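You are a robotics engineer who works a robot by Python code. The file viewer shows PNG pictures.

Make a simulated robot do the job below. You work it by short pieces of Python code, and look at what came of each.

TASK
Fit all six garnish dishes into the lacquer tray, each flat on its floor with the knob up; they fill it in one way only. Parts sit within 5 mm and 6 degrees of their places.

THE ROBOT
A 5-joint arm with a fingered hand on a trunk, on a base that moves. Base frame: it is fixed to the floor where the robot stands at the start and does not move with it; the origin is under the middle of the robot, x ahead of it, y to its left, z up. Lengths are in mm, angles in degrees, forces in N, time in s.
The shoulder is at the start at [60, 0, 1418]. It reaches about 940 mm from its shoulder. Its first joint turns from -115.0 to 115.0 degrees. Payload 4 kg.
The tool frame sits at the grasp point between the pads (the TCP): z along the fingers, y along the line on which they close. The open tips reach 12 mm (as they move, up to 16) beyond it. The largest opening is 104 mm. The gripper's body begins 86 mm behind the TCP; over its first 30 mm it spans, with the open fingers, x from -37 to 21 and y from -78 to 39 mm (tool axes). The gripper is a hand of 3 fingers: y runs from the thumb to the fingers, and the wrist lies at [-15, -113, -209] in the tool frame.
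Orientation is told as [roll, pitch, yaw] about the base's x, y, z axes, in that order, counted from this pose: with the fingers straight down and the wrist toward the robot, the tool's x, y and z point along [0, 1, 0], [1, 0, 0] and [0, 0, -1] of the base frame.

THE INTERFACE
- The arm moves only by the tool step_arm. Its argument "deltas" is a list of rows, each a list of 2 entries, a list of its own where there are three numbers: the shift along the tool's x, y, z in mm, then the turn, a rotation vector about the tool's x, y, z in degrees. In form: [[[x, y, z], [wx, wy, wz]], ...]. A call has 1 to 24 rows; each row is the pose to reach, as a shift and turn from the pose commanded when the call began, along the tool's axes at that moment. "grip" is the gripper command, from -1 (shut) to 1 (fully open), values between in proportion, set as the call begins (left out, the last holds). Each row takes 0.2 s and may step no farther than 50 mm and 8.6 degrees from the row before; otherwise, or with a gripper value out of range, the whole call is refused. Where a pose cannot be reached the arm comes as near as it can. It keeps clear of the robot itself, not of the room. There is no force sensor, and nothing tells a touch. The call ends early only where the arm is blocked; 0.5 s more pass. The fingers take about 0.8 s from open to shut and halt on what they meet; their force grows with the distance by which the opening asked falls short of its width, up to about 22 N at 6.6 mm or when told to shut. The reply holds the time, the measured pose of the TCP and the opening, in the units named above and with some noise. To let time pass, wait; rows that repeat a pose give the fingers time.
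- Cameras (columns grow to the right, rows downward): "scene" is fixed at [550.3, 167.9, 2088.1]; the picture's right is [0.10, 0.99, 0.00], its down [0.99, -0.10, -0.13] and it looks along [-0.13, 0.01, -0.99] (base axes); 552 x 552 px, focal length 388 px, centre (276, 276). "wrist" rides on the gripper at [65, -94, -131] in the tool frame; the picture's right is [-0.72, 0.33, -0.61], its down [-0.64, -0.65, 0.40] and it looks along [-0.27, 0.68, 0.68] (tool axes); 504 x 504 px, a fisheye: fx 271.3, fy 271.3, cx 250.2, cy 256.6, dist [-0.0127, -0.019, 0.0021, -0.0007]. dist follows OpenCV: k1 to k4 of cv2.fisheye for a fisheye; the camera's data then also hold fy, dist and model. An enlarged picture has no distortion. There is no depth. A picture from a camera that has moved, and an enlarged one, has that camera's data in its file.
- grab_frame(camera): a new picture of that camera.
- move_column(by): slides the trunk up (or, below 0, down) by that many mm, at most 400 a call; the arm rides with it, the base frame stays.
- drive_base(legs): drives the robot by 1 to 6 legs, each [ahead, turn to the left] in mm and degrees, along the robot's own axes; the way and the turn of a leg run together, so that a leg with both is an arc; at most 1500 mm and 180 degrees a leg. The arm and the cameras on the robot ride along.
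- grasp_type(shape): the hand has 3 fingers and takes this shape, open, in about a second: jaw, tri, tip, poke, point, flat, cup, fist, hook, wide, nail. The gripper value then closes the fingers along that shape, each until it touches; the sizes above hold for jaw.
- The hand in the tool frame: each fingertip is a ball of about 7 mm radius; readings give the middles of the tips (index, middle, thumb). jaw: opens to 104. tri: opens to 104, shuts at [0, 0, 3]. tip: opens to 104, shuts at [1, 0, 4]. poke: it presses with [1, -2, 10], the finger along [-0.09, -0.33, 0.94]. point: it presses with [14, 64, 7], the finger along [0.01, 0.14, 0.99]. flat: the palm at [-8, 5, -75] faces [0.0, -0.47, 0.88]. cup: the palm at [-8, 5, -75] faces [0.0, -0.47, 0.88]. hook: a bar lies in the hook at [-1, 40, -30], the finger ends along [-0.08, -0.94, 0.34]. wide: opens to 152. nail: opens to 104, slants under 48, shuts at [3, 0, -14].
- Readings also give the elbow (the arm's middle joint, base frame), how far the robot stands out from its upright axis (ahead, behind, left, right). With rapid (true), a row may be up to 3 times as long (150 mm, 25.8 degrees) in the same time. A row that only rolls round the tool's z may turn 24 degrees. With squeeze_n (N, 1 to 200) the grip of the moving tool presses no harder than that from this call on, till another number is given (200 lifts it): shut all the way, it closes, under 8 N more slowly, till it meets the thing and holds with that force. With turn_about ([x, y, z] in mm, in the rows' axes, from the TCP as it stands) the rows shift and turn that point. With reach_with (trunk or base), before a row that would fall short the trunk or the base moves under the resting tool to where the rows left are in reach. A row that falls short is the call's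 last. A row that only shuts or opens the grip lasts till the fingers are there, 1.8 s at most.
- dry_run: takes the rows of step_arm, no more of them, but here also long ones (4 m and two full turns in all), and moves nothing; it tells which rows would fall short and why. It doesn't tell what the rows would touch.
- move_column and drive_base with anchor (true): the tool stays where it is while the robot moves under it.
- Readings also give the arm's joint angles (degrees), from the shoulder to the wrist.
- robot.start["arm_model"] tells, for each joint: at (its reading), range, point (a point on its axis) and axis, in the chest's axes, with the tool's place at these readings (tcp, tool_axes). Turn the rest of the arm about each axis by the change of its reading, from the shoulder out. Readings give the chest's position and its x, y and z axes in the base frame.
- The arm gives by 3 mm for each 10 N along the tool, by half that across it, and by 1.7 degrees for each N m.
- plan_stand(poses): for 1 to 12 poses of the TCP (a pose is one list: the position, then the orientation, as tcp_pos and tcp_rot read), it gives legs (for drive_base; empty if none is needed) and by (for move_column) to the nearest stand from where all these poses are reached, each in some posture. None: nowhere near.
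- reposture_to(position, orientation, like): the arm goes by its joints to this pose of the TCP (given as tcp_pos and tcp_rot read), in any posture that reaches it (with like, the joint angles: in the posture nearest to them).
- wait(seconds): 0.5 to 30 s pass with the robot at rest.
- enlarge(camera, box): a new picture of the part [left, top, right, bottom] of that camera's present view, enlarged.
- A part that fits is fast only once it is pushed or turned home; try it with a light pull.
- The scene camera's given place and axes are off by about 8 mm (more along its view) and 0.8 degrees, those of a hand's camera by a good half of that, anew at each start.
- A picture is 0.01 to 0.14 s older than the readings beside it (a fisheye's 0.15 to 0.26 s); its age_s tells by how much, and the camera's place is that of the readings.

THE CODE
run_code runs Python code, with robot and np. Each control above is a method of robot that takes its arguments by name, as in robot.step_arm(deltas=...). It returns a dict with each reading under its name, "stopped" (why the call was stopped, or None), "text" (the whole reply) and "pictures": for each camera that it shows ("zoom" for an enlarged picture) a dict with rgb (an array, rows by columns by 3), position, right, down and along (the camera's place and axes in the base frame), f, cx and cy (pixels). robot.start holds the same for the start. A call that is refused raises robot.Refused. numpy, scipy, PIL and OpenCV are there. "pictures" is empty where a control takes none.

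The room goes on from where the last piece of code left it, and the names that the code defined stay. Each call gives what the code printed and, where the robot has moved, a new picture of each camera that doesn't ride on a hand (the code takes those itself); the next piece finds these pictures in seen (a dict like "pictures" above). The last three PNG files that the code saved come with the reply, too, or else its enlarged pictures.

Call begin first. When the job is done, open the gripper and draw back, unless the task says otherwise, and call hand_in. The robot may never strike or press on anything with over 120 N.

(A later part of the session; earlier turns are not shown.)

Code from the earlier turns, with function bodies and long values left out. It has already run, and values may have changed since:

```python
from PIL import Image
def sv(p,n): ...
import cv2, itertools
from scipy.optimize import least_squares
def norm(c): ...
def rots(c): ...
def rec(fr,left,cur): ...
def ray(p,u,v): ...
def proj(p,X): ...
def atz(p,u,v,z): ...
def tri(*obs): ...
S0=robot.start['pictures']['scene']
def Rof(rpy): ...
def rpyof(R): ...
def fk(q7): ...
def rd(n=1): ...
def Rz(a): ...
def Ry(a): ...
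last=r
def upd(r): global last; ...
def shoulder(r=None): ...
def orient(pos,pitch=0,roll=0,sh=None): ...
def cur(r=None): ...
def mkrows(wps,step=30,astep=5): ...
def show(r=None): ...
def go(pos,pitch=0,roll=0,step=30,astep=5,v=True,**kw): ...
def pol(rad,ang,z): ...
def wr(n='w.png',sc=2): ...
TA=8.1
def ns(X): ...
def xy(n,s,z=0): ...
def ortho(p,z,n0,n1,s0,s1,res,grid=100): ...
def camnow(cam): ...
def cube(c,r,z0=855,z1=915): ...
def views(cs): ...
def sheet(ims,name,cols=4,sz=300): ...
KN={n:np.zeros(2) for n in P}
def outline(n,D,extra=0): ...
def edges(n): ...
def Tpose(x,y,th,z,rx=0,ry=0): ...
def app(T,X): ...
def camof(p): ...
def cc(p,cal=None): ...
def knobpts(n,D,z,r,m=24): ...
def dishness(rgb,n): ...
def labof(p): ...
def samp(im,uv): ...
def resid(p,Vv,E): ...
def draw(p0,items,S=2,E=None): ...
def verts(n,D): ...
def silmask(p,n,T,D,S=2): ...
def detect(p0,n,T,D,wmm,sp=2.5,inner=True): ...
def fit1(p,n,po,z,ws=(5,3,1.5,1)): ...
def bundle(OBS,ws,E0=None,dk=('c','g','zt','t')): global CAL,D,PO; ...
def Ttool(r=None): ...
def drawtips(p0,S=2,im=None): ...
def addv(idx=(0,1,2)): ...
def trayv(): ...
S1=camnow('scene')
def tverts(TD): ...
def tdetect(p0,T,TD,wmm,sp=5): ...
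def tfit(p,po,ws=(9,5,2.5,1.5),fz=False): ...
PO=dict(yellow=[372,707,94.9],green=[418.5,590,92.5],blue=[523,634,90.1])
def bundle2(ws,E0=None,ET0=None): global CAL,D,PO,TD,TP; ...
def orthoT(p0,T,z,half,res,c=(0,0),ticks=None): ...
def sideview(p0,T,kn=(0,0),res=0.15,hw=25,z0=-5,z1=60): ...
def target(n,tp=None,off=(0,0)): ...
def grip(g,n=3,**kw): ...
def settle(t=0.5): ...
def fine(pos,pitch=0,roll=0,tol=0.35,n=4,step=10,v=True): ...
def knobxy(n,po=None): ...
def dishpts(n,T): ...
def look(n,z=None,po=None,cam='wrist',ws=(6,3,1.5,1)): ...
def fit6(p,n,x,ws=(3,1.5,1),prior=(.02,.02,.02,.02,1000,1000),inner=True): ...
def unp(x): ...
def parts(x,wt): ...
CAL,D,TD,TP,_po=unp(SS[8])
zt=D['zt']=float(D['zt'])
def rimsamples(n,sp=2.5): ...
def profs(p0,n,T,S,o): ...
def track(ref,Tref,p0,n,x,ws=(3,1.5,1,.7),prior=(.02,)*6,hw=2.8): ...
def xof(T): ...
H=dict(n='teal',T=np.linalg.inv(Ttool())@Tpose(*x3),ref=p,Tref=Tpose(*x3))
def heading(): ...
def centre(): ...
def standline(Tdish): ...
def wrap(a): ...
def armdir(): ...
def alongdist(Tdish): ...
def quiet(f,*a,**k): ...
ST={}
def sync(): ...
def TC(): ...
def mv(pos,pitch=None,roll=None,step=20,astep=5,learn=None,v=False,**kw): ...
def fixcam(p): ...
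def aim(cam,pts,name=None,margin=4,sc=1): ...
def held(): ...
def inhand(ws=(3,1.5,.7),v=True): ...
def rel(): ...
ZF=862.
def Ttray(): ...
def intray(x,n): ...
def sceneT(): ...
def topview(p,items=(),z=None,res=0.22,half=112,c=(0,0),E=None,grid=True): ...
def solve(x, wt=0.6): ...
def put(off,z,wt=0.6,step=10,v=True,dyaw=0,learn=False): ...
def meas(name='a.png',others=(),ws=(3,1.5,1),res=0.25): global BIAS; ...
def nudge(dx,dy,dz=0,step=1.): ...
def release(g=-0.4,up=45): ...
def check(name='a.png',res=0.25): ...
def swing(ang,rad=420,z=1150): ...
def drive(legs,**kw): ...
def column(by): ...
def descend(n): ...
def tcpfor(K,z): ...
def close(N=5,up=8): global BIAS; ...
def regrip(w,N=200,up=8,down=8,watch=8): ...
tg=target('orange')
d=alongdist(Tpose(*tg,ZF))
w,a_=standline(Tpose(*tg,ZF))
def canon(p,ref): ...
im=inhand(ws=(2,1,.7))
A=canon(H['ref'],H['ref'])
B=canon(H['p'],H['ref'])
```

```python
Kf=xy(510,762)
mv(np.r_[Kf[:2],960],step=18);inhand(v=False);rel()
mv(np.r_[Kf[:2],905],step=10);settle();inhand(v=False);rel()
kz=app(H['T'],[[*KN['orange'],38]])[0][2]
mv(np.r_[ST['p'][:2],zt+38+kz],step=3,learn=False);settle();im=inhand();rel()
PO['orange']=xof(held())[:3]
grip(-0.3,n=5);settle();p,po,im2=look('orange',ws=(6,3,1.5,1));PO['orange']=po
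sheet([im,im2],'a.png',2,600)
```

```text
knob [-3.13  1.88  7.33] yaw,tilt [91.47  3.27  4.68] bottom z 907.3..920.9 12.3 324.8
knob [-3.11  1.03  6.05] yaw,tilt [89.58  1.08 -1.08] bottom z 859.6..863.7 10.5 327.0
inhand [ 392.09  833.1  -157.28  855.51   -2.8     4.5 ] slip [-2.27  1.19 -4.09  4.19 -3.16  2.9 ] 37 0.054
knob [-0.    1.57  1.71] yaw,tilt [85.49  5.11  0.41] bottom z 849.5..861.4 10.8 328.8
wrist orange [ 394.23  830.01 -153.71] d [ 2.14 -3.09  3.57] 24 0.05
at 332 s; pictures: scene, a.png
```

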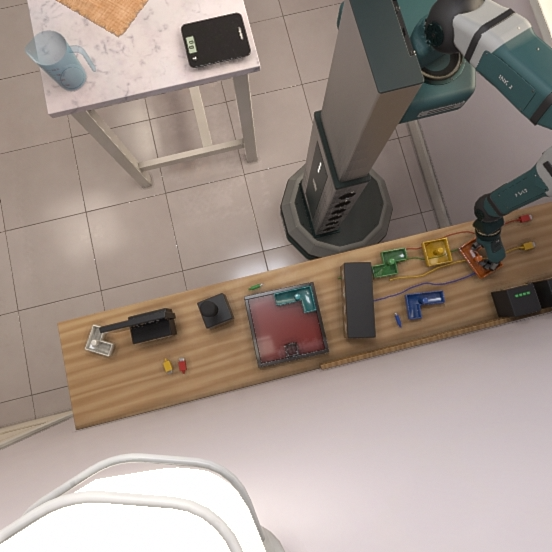

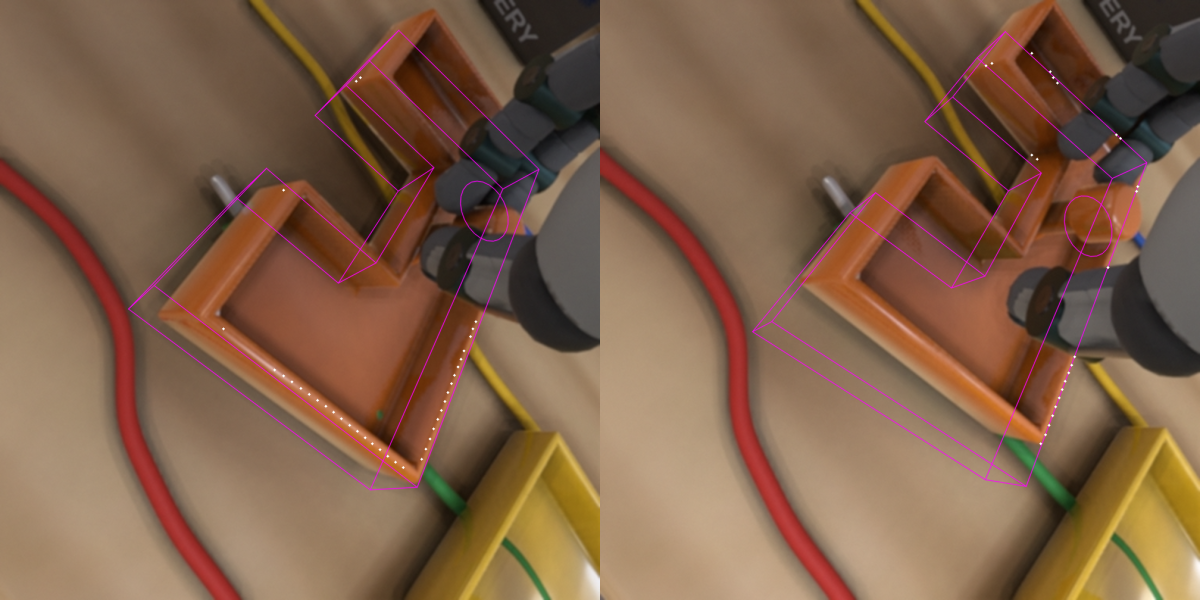

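```python
p=aim('wrist',cube(xy(510,770),62,851,900),'a.png',sc=2)
s=aim('scene',[xy(500,770,880)],'b.png',sc=2);show();print(last['fingertips'])
print('plug at start',ns(atz(cc(S0),476,245,zt+5)))
```

```text
tcp [399.1, 826.9, 896.2] [0.1, -0.1, 27.2] w 35.6 q [71.7, 69.6, 0.0, 111.1, 0.0, -37.9, 0.0] chest [-11.7, 535.4, 1375.8] hd 98.9 t 331.6
[[8.5, 26.5, 3.9], [-7.4, 25.8, 4.0], [0.3, -25.9, 3.3]]
plug at start [474.31 783.43 856.14]
at 332 s; pictures: a.png, b.png
```

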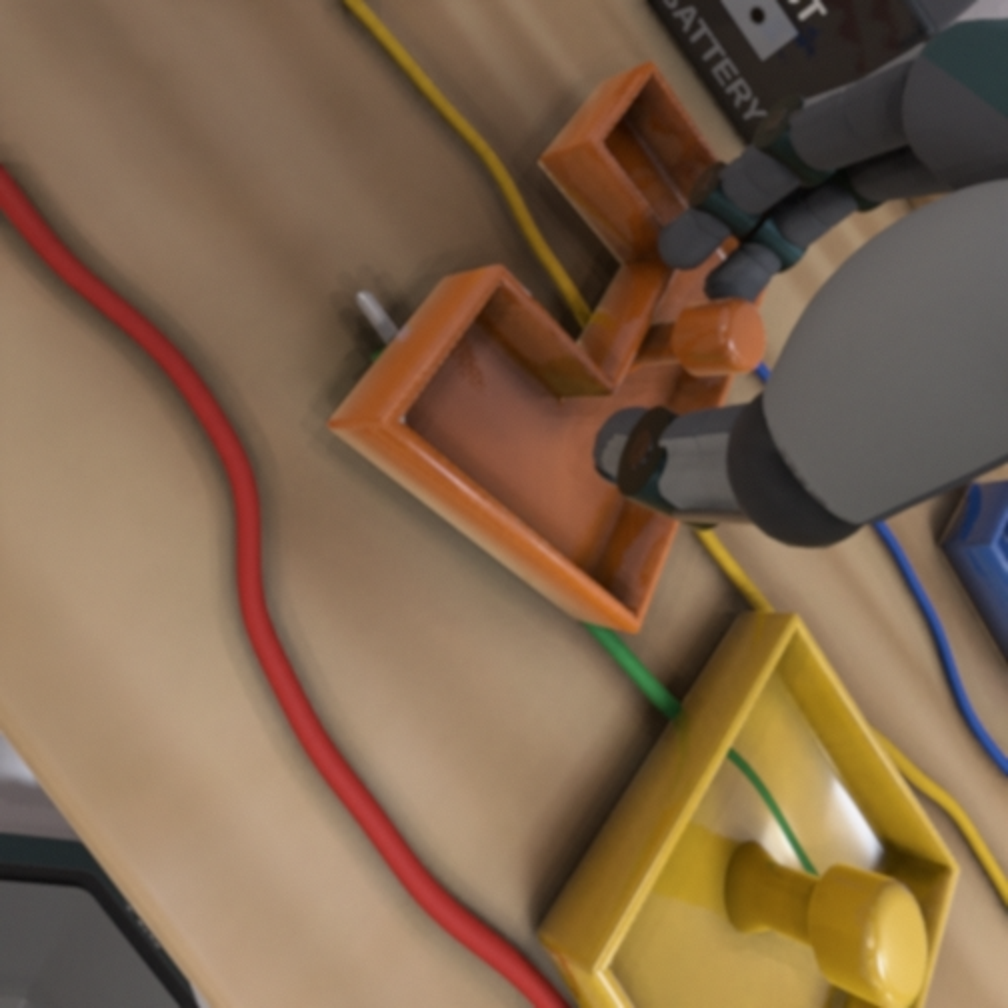

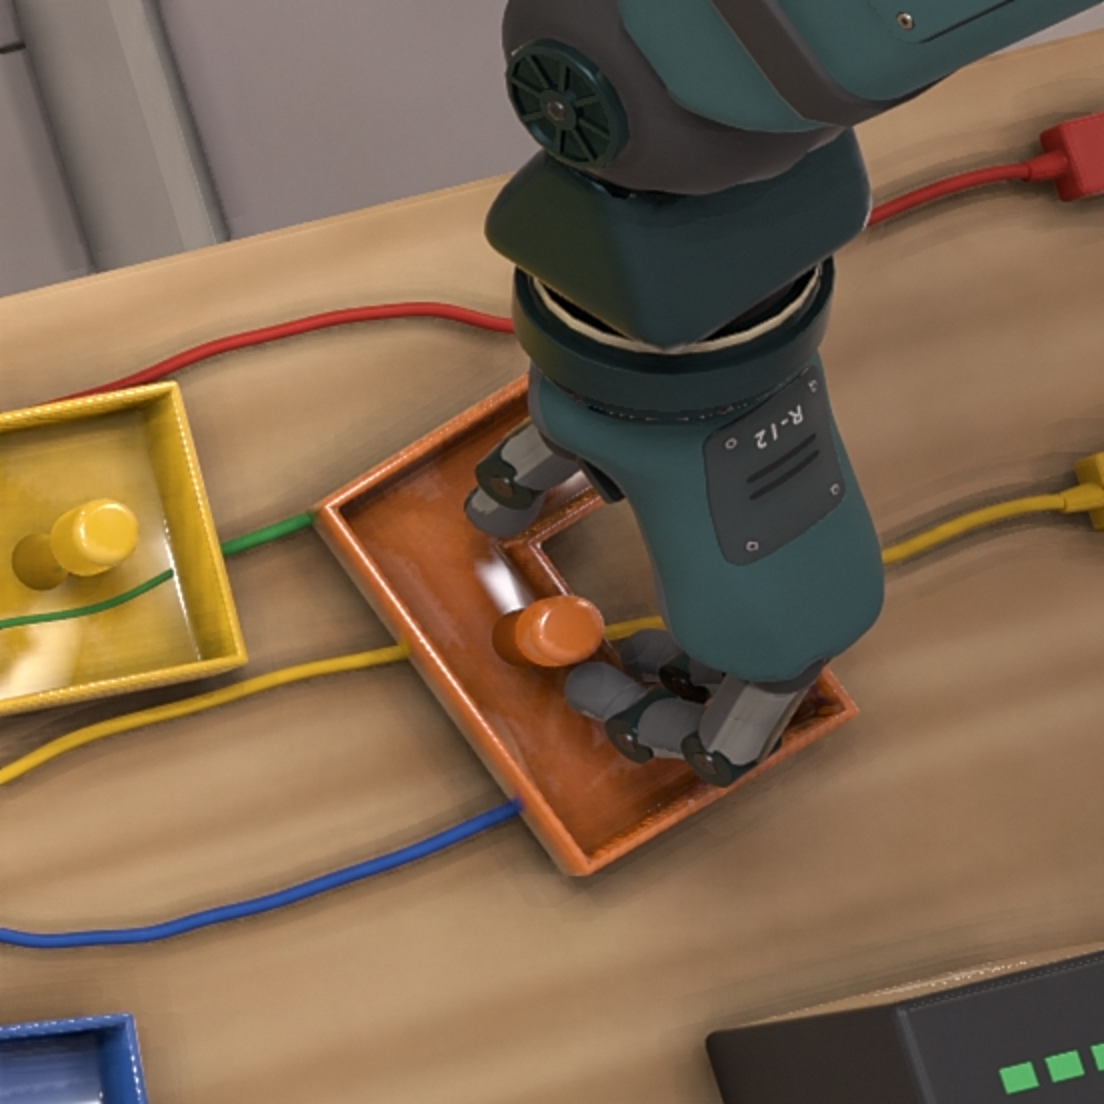

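```python
Vo=verts('orange',D);m_=8
wo={m_+7:(637,622),m_+6:(388,423),m_+5:(503,266),m_+2:(598,142),m_+1:(650,63),6:(330,427),2:(538,162)}
so={m_+7:(322,506),m_:(588,874),m_+1:(858,712),m_+4:(540,541)}
def f(x):
    X=app(Tpose(*x[:6]),Vo)
    return np.r_[(proj(cc(p),X[list(wo)])-np.array(list(wo.values()))/2).ravel()/3,(proj(cc(s),X[list(so)]+[x[6],x[7],0])-np.array(list(so.values()))/2).ravel()/1.7,x[6:]*0.3]
o=least_squares(f,[395,832,-155,857,0,0,0,0]);print(o.x,o.fun)
xo=o.x[:6];To=Tpose(*xo);print('bottom z',app(To,Vo)[:8,2]);kk=app(To,[[*KN['orange'],36]])[0];print('knob',kk,app(np.linalg.inv(TC()),[kk]))
sheet([draw(p,[('orange',To)]),draw(s,[('orange',To)])],'a.png',2,650)
```

```text
[ 404.31  837.69 -153.01  857.84   13.84    6.     -3.32    3.27] [ 0.5   1.03 -0.09 -0.17  0.29 -0.6  -1.    0.28  0.28 -0.08 -0.1  -0.75 -0.3   0.25 -0.32 -0.19 -0.38  0.29  0.89 -0.51 -0.45  0.72 -0.99  0.98]
bottom z [849.63 870.06 869.43 859.04 858.37 868.76 868.14 847.71]
knob [412.   821.36 890.26] [[-10.87  11.11   4.9 ]]
at 332 s; pictures: a.png
```

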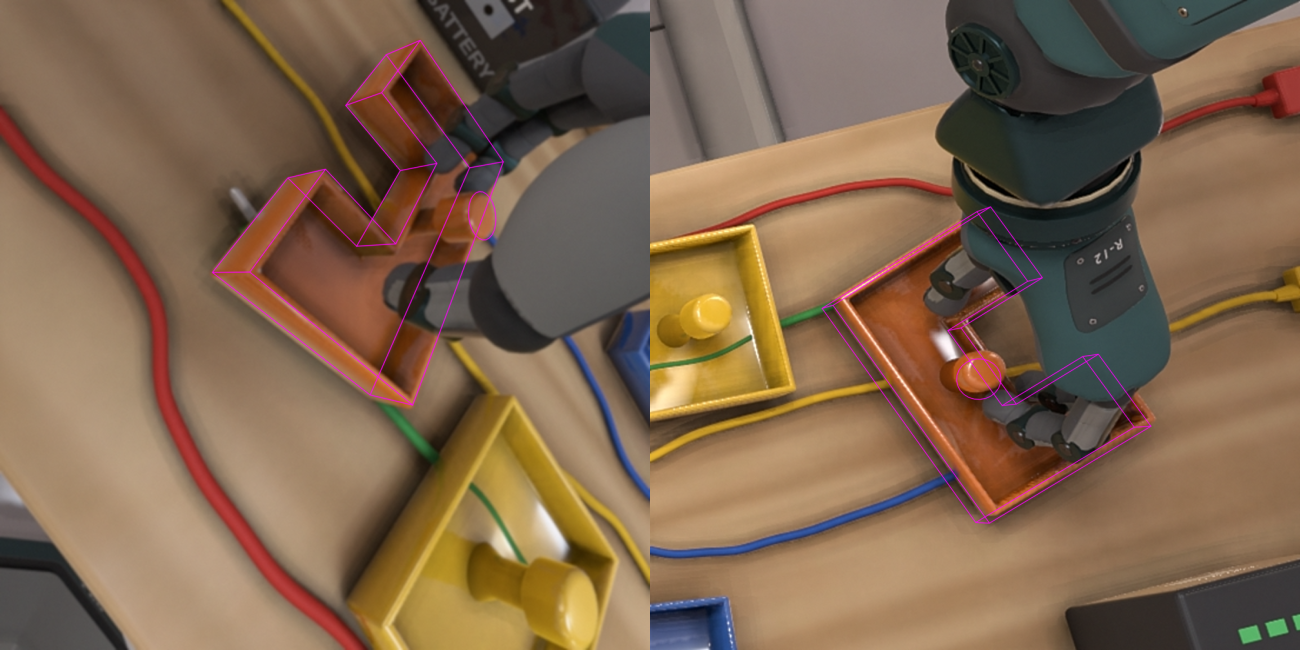

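```python
Image.fromarray(ortho(cc(S1),zt,380,740,420,1000,0.7,grid=50)).save('b.png')
kk=app(TC(),[[-9.5,9.3,3.0]])[0]
R_,_=orient(kk,sh=ST['sh']);tp_=kk-1.0*R_[:,1]+[0,0,3.0];print(tp_,ST['p'])
mv(tp_,step=4,learn=False);settle()
p=aim('wrist',dishpts('orange',To),margin=8);s=aim('scene',[xy(500,770,880)])
sheet([drawtips(p),s['rgb']],'a.png',2,700)
```

```text
[408.87 821.31 895.17] [397.16 825.95 895.19]
at 333 s; pictures: scene, b.png, a.png
```

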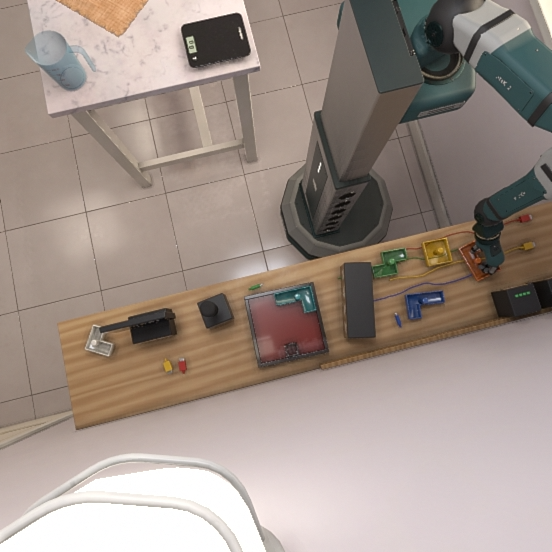

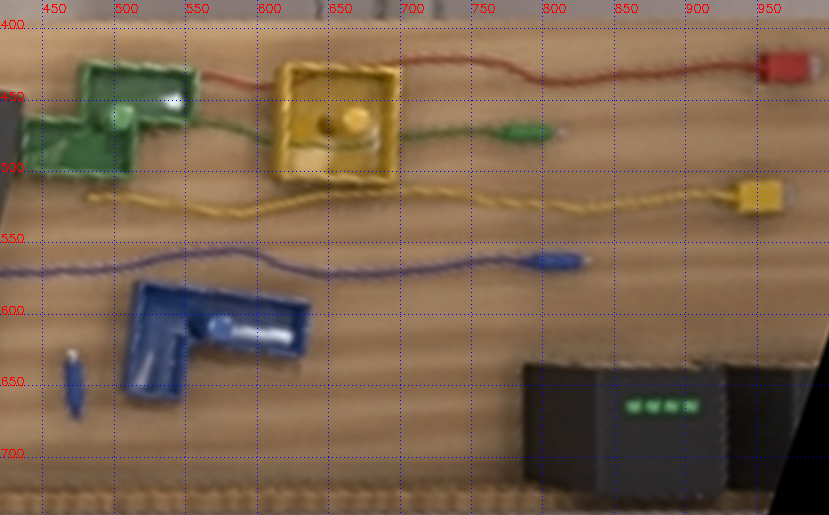

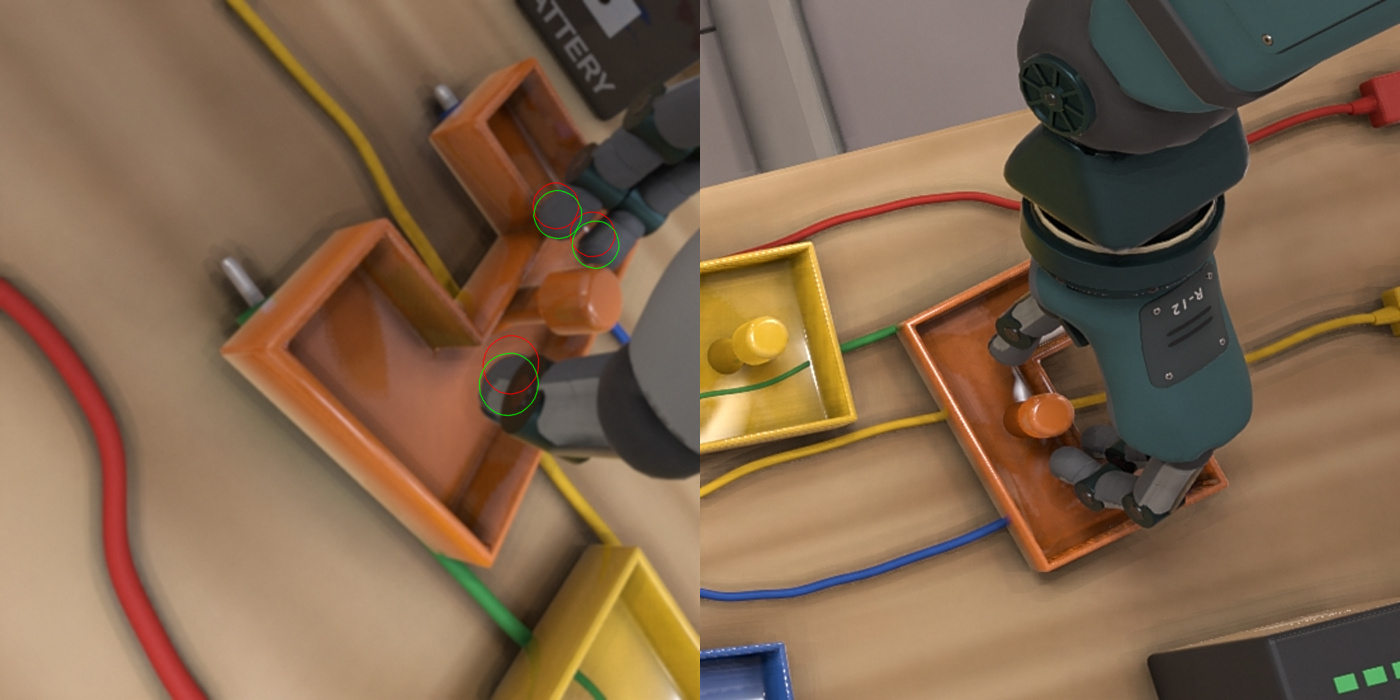

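```python
mv(ST['p']+[0,0,35],step=6,learn=False);settle(1)
p=aim('wrist',dishpts('orange',To),'a.png',margin=12,sc=2)
s=aim('scene',[xy(510,770,880)],'b.png',sc=2)
```

```text
at 336 s; pictures: scene, a.png, b.png
```

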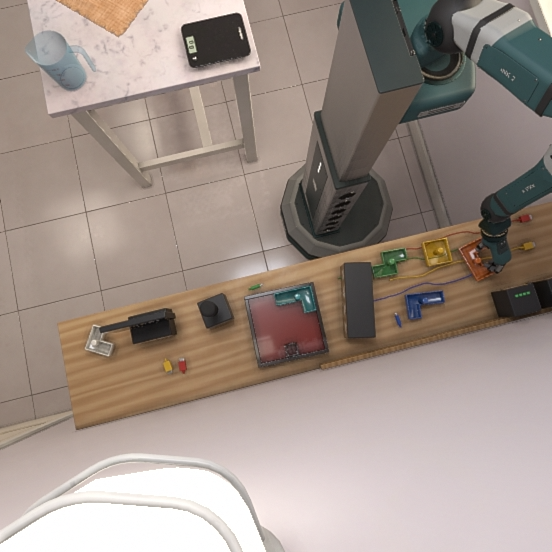

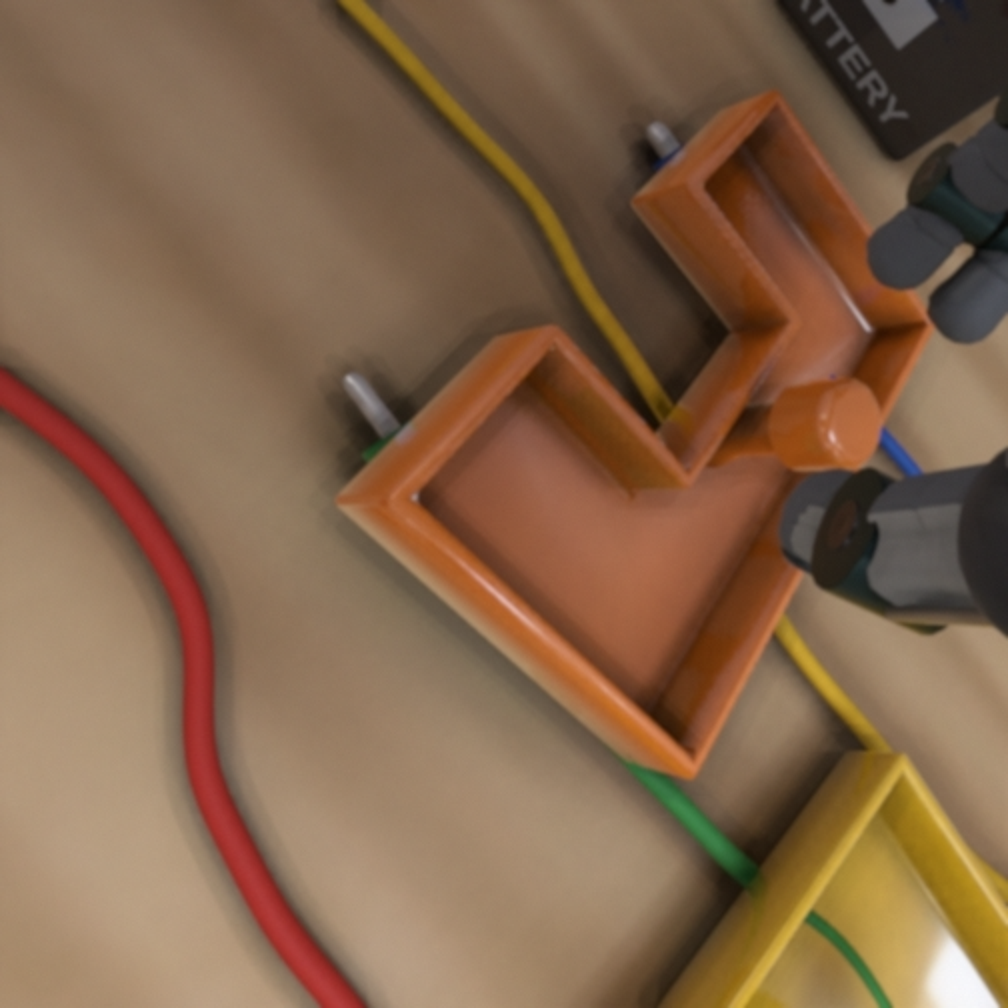

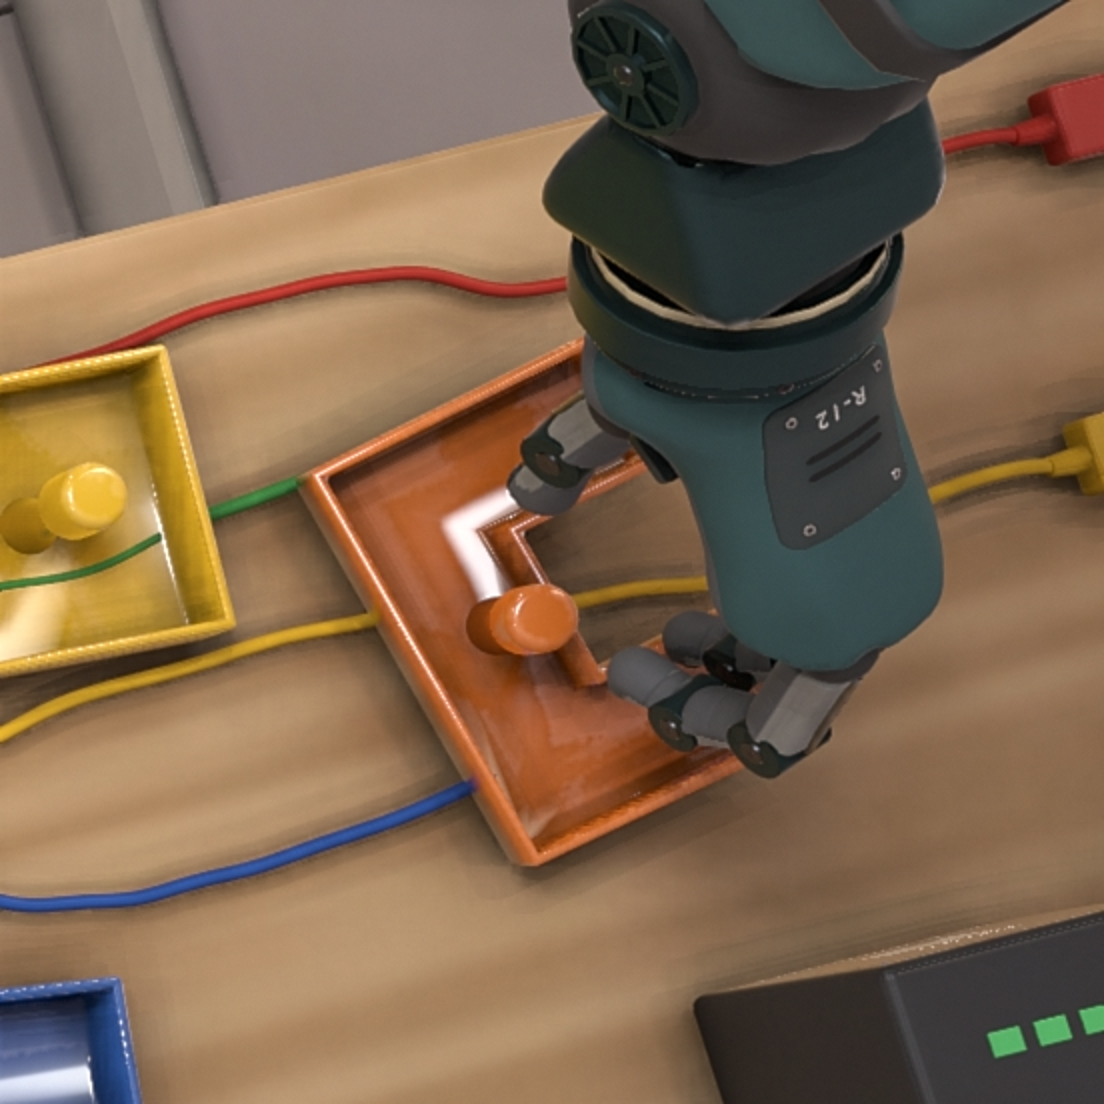

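```python
wo={m_+7:(696,765),m_+6:(398,500),m_+5:(556,326),m_+2:(692,180),m_+1:(778,91),m_:(934,322),m_+3:(783,320),m_+4:(687,472),6:(337,502),2:(634,202)}
def f(x):
    X=app(Tpose(*x[:6]),Vo);return np.r_[(proj(cc(p),X[list(wo)])-np.array(list(wo.values()))/2).ravel()/3,(X[[0,7],2]-zt)*1.0]
o=least_squares(f,xo);print(o.x,o.fun)
xo,E,m=fit6(p,'orange',o.x,ws=(1.5,1,1),prior=(.02,)*6);print(xo,len(E),m)
To=Tpose(*xo);print('bottom z',app(To,Vo)[:8,2]);kk=app(To,[[*KN['orange'],37]])[0];print('knob',kk)
up=To[:3,2]
o2=least_squares(lambda u:orient(kk,u[0],u[1],ST['sh'])[0][:,2]+up,[0,20]);print('pitch, roll',o2.x,rpyof(orient(kk,*o2.x,ST['sh'])[0]))
Image.fromarray(draw(p,[('orange',To)],2,E)).resize((700,700)).save('a.png')
```

```text
[ 411.35  834.49 -158.28  859.66   14.15    5.58] [ 0.52  1.81 -0.74  0.13  0.71 -0.84 -0.61  0.46 -0.   -0.82  0.72 -0.22  1.58 -0.22  0.75 -0.88 -0.29 -0.36 -1.16  0.01 -0.68 -0.8 ]
[ 408.97  834.58 -158.81  861.26   14.15    5.89] 130 0.06583903422457778
bottom z [851.54 872.32 872.57 862.   862.27 872.85 873.1  852.32]
knob [415.87 817.46 894.57]
pitch, roll [ 2.62 26.04] [14.42  5.25  3.04]
at 336 s; pictures: a.png
```

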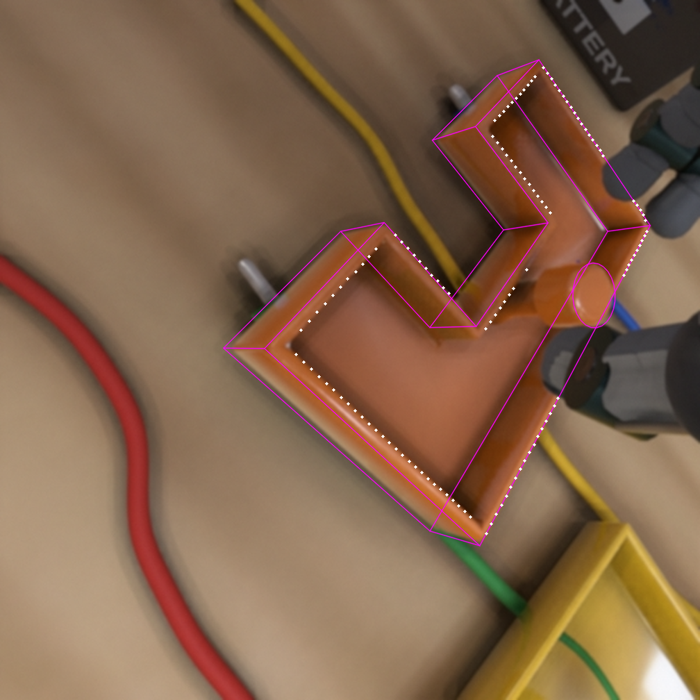

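```python
def grasp_pose(To,n,h):
    k=app(To,[[*KN[n],h]])[0];u=least_squares(lambda u:orient(k,u[0],u[1],ST['sh'])[0][:,2]+To[:3,2],[ST['pitch'],ST['roll']]).x
    R=orient(k,*u,ST['sh'])[0];return k-1.0*R[:,1],u[0],u[1]
g=grasp_pose(To,'orange',75);mv(*g,step=6,learn=False);settle()
def look6(n,x):
    p=aim('wrist',dishpts(n,Tpose(*x)),margin=8);y,E,m=fit6(p,n,x,ws=(3,1.5,1,1),prior=(.02,)*6);print(y,y-x,len(E),m.round(2));return p,y,draw(p,[(n,Tpose(*y))],2,E)
p,xo,im1=look6('orange',xo);To=Tpose(*xo)
mv(*grasp_pose(To,'orange',55),step=6,learn=False);settle()
p,xo,im2=look6('orange',xo);To=Tpose(*xo)
mv(*grasp_pose(To,'orange',40),step=4,learn=False);settle()
p,xo,im3=look6('orange',xo);To=Tpose(*xo);print(app(np.linalg.inv(TC())@To,[[*KN['orange'],38]]))
s=aim('scene',[xy(510,770,880)])
sheet([im2,im3,s['rgb']],'a.png',3,520)
```

```text
[ 408.99  834.55 -158.89  860.93   14.04    5.67] [ 0.02 -0.03 -0.08 -0.33 -0.1  -0.23] 173 0.07
[ 408.92  834.29 -158.62  860.73   14.01    5.73] [-0.07 -0.26  0.27 -0.2  -0.04  0.06] 153 0.06
[ 409.26  834.17 -158.63  860.68   14.15    5.83] [ 0.34 -0.12 -0.01 -0.05  0.14  0.1 ] 117 0.07
[[-0.23  1.39  2.01]]
at 341 s; pictures: scene, a.png
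```

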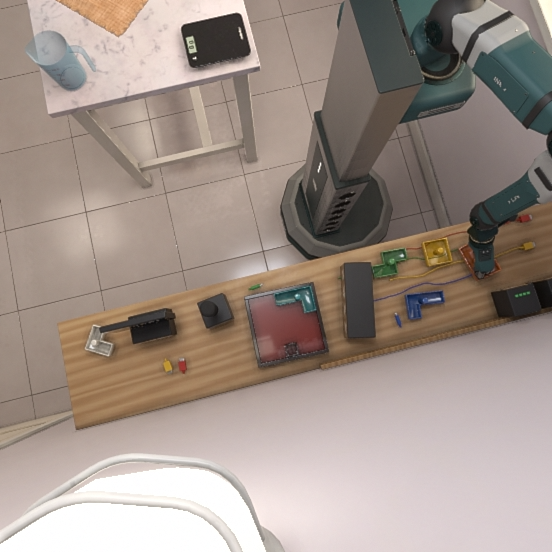

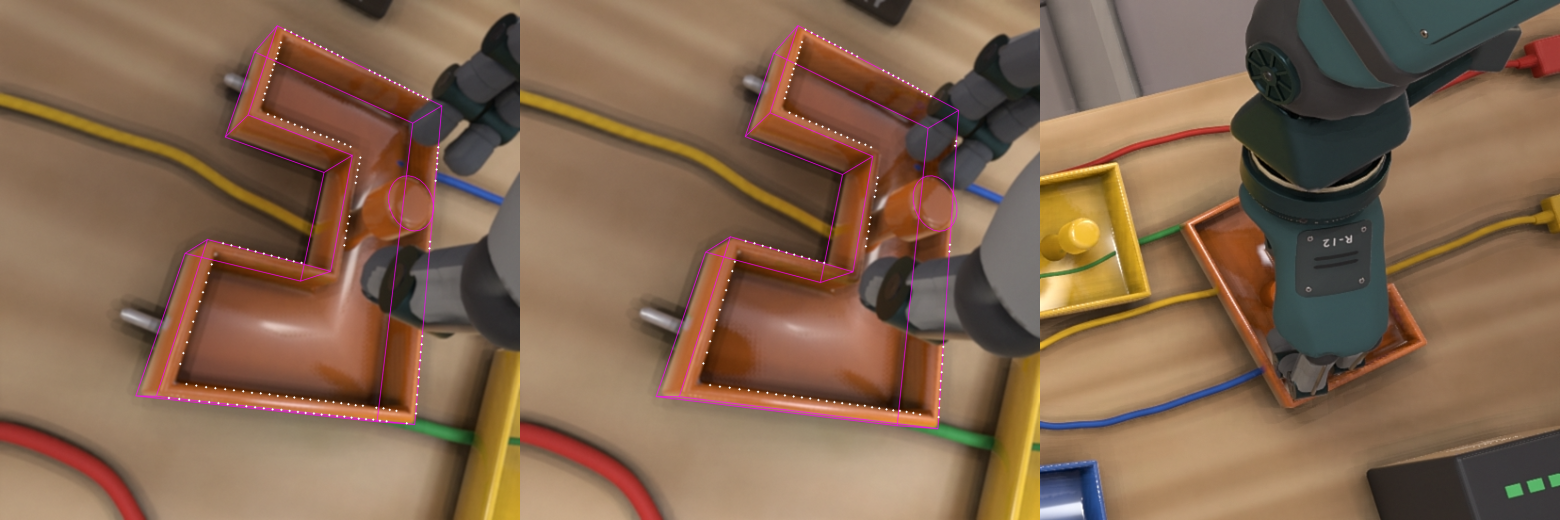

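```python
H.update(n='orange',ref=p,Tref=To,T=np.linalg.inv(TC())@To)
grip(-0.55,n=2);grip(-1,n=8,squeeze_n=8);settle();inhand();rel()
mv(ST['p']+[0,0,10],step=4,learn=False);settle();im1=inhand();rel();print(last['fingertips']);H['ref']=H['p'];H['Tref']=held()
settle(2);inhand(v=False);rel()
mv(ST['p']+[0,0,50],step=10,learn=False);mv(ST['p'],0,0,astep=3);settle();im2=inhand();rel();print(last['fingertips'])
sheet([im1,im2],'a.png',2,600)
```

```text
inhand [ 408.73  833.79 -158.59  860.55   14.01    5.87] slip [-0.53 -0.38  0.04 -0.13 -0.13  0.04] 110 0.026
knob [-0.53  0.89  2.08] yaw,tilt [108.76   0.13  -0.02] bottom z 850.9..872.3 8.0 345.5
inhand [ 408.84  831.75 -159.33  869.6    10.47    5.83] slip [ 0.1  -2.03 -0.75 -0.95 -3.54 -0.04] 106 0.039
knob [-0.42  0.91  2.04] yaw,tilt [107.84   0.24   3.52] bottom z 860.5..880.3 7.9 347.1
[[8.8, 10.7, 3.6], [-9.3, 11.1, 4.8], [0.0, -13.4, 3.1]]
knob [-0.48  0.9   1.68] yaw,tilt [108.77   2.01   3.07] bottom z 859.3..883.1 9.3 349.1
inhand [ 409.03  822.08 -137.28  917.38   -1.88    0.9 ] slip [-0.44  1.61 -1.3   0.26  1.74  0.4 ] 104 0.046
knob [-0.07  0.73  1.6 ] yaw,tilt [107.47   1.62   1.32] bottom z 914.8..919.9 9.1 353.4
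[[8.8, 10.7, 3.6], [-8.3, 10.4, 3.8], [-0.3, -14.1, 3.1]]
at 353 s; pictures: scene, a.png
```

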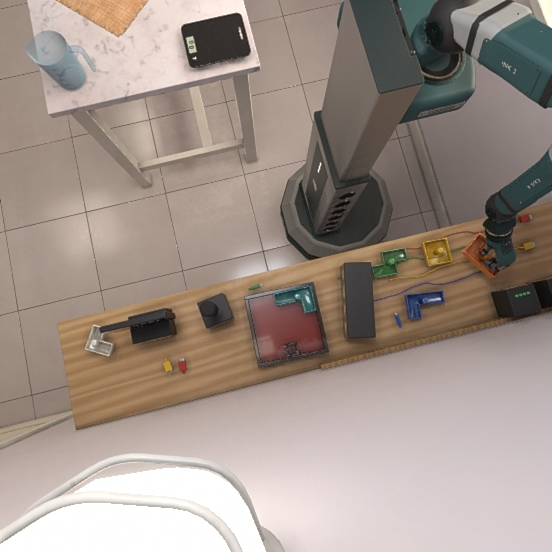

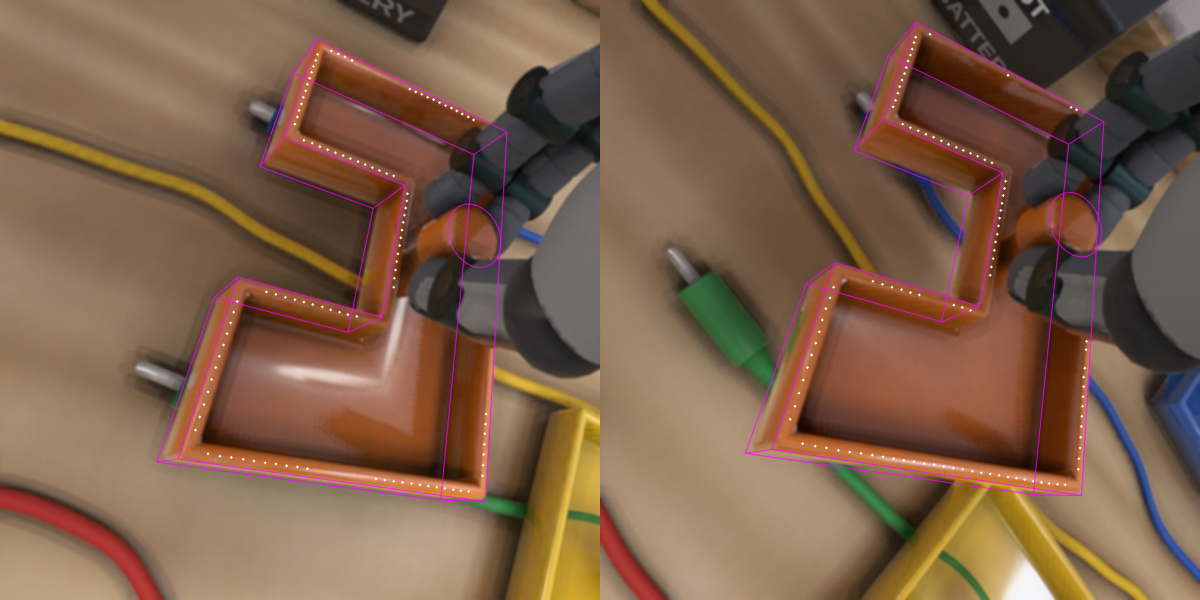

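```python
mv(np.r_[ST['p'][:2],1030],step=15);swing(TA,rad=430,z=1030);settle();inhand(v=False);rel()
d=alongdist(Tpose(*tg,ZF));print(d)
drive([[d,0]]);inhand(v=False);rel()
drive([[0,-15]]);inhand(v=False);rel()
d=alongdist(Tpose(*tg,ZF));print(d)
mv(tcpfor(knobxy('orange',target('orange',off=np.array([10,-8.]))),960),0,0,step=15);settle();BIAS=np.zeros(3);y=meas(ws=(5,3,1.5,1));rel()
```

```text
knob [-0.16  0.97  1.84] yaw,tilt [107.62   1.57   1.58] bottom z 987.4..992.7 9.0 356.6
-417.03950205670844
base [ 69.55 116.06] hd rel 90.67 shoulder [ 68.84 176.05] hand [ 500.41  175.44 1030.4 ] [286.0, 286.0, 326.0, 481.0] 359.3
knob [-0.17  1.01  1.92] yaw,tilt [107.62   1.57   1.74] bottom z 987.5..993.0 9.0 359.8
base [ 69.53 115.96] hd rel 75.56 shoulder [ 84.5  174.06] hand [ 500.83   59.83 1031.2 ] [286.0, 286.0, 326.0, 481.0] 361.2
knob [-0.22  1.05  1.96] yaw,tilt [107.57   1.71   1.63] bottom z 988.2..993.9 9.0 361.7
-4.5018263516093375
scene [ 9.71 -5.87  2.73] 92 0.06 bias [-0.69  0.56 -0.27] tilt [-1.67  1.59] bottom 916.7..922.4 knob [-0.19  1.05  1.94] w 9.0
knob [-0.19  1.05  1.94] yaw,tilt [107.52   1.29   1.93] bottom z 916.7..922.4 9.0 363.7
at 364 s; pictures: scene, a.png
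```

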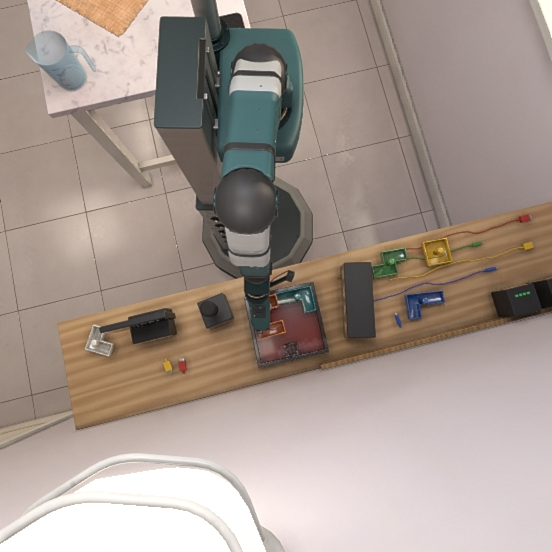

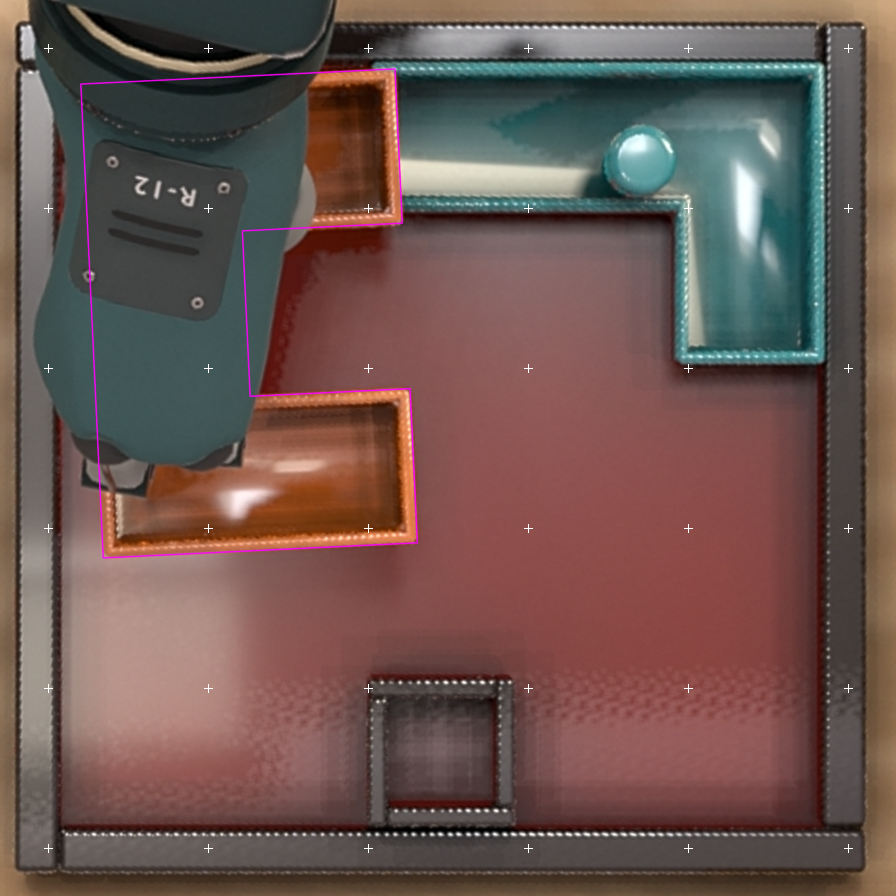

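```python
put((0.3,-4),900);y=meas(None)
put((0.3,-4),887);y=meas()
```

```text
pitch,roll [-1.32  1.97] left yaw,tilt [-0.17 -0.7   0.12]
scene [ 0.75 -4.39  0.17] 116 0.06 bias [-0.16  1.01  0.12] tilt [-0.57  0.47] bottom 899.0..900.9 knob [-0.22  1.09  1.98] w 9.0
pitch,roll [-1.7   2.21] left yaw,tilt [-0.12 -0.48  0.08]
scene [ 0.   -3.08  0.54] 120 0.07 bias [-0.82  0.64  0.04] tilt [-0.29  0.57] bottom 886.3..887.8 knob [-0.31  1.33  1.94] w 9.1
at 367 s; pictures: scene, a.png
```

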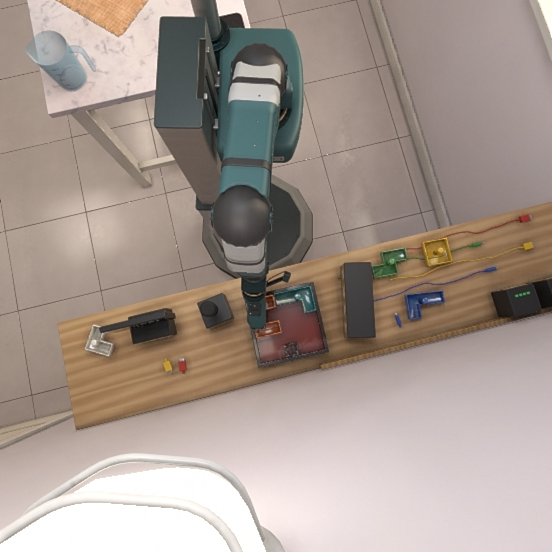

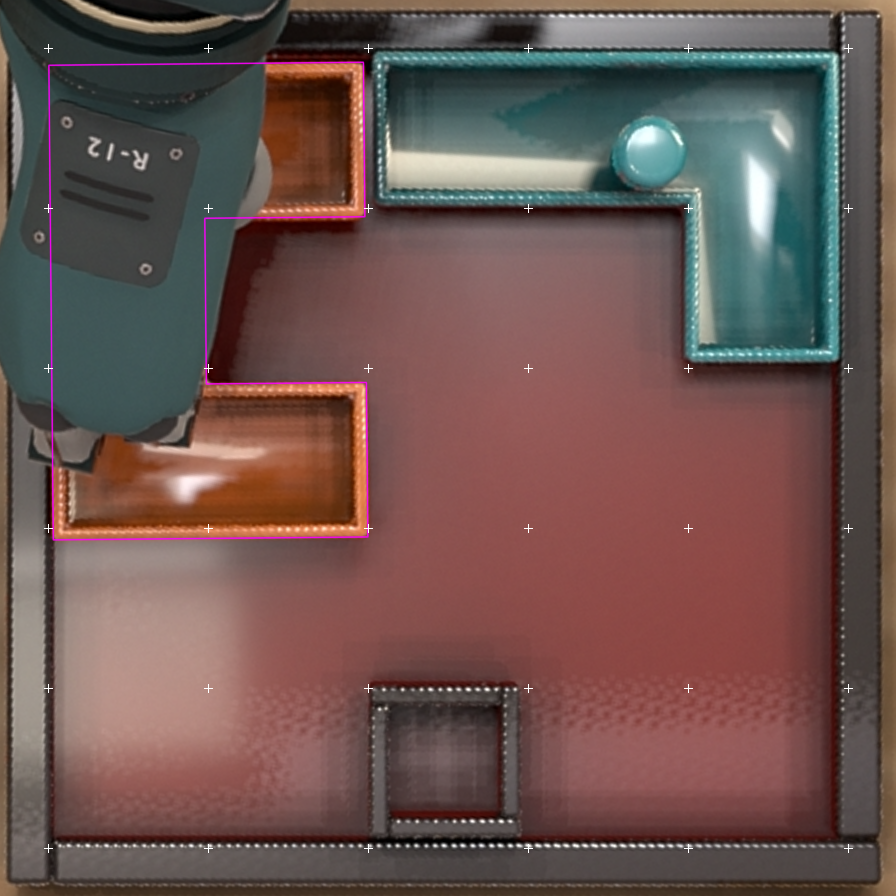

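```python
put((0.8,-3.5),877,step=4);y=meas(None)
put((0.8,-3.5),869,step=3);y=meas(None)
put((0.5,-3),864,step=3);y=meas()
```

```text
pitch,roll [-2.21  2.91] left yaw,tilt [ 0.02  0.06 -0.01]
scene [ 0.39 -3.88  0.06] 119 0.07 bias [-0.23  0.18  0.03] tilt [0.19 0.17] bottom 876.8..877.4 knob [-0.32  1.3   1.88] w 9.1
pitch,roll [-2.41  2.96] left yaw,tilt [ 0.05  0.2  -0.03]
scene [ 1.12 -3.62 -1.08] 138 0.1 bias [-0.38  0.7   0.02] tilt [-0.6  -0.43] bottom 868.1..869.7 knob [-0.05  1.03  1.8 ] w 9.0
pitch,roll [-1.87  1.98] left yaw,tilt [-0.28 -1.12  0.19]
scene [ 2.4  -2.78 -0.74] 104 0.08 bias [-0.64  1.11 -0.35] tilt [1.27 0.75] bottom 862.8..865.9 knob [-0.15  1.22  1.9 ] w 9.0
at 371 s; pictures: scene, a.png
```

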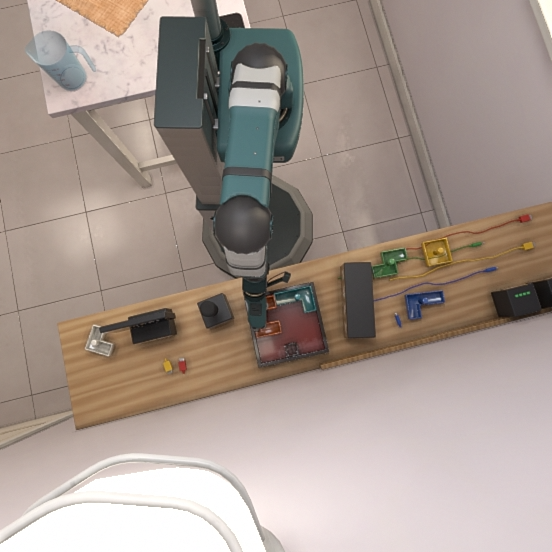

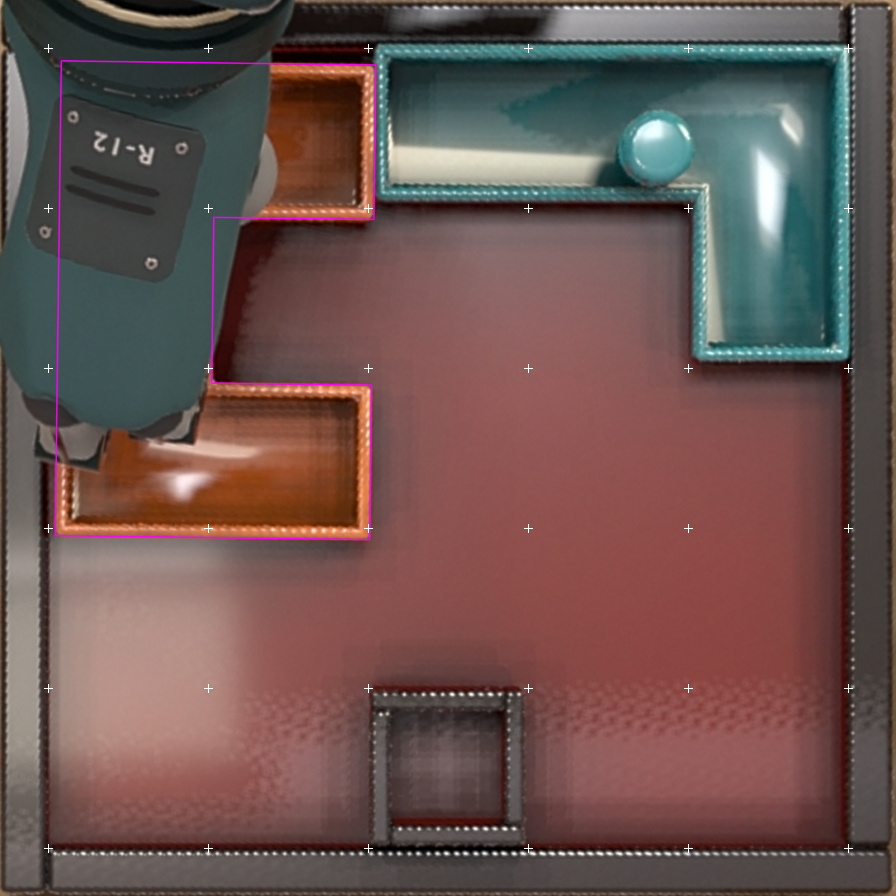

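```python
nudge(-1.5,1.5,-2);y=meas(None)
def seat(goal,z=None,over=0.6):
    y=xof(held());y[:3]+=BIAS;o=intray(y,H['n']);g=np.array(goal,float)
    k=app(held(),[[*KN[H['n']],38]])[0];d=g+over*np.sign(g)-o[:2]
    nudge(d[0],d[1],0 if z is None else z-y[3])
seat((-1.2,1.3),ZF-0.2);y=meas()
```

```text
scene [ 1.3  -2.74 -1.08] 114 0.11 bias [ 0.32  1.42 -0.13] tilt [1.25 0.78] bottom 861.3..864.4 knob [0.19 1.56 1.47] w 7.9
scene [-1.26 -0.29 -0.02] 109 0.12 bias [1.92 1.91 0.17] tilt [1.04 0.9 ] bottom 860.6..863.8 knob [0.8  2.18 1.14] w 7.9
at 374 s; pictures: scene, a.png
```

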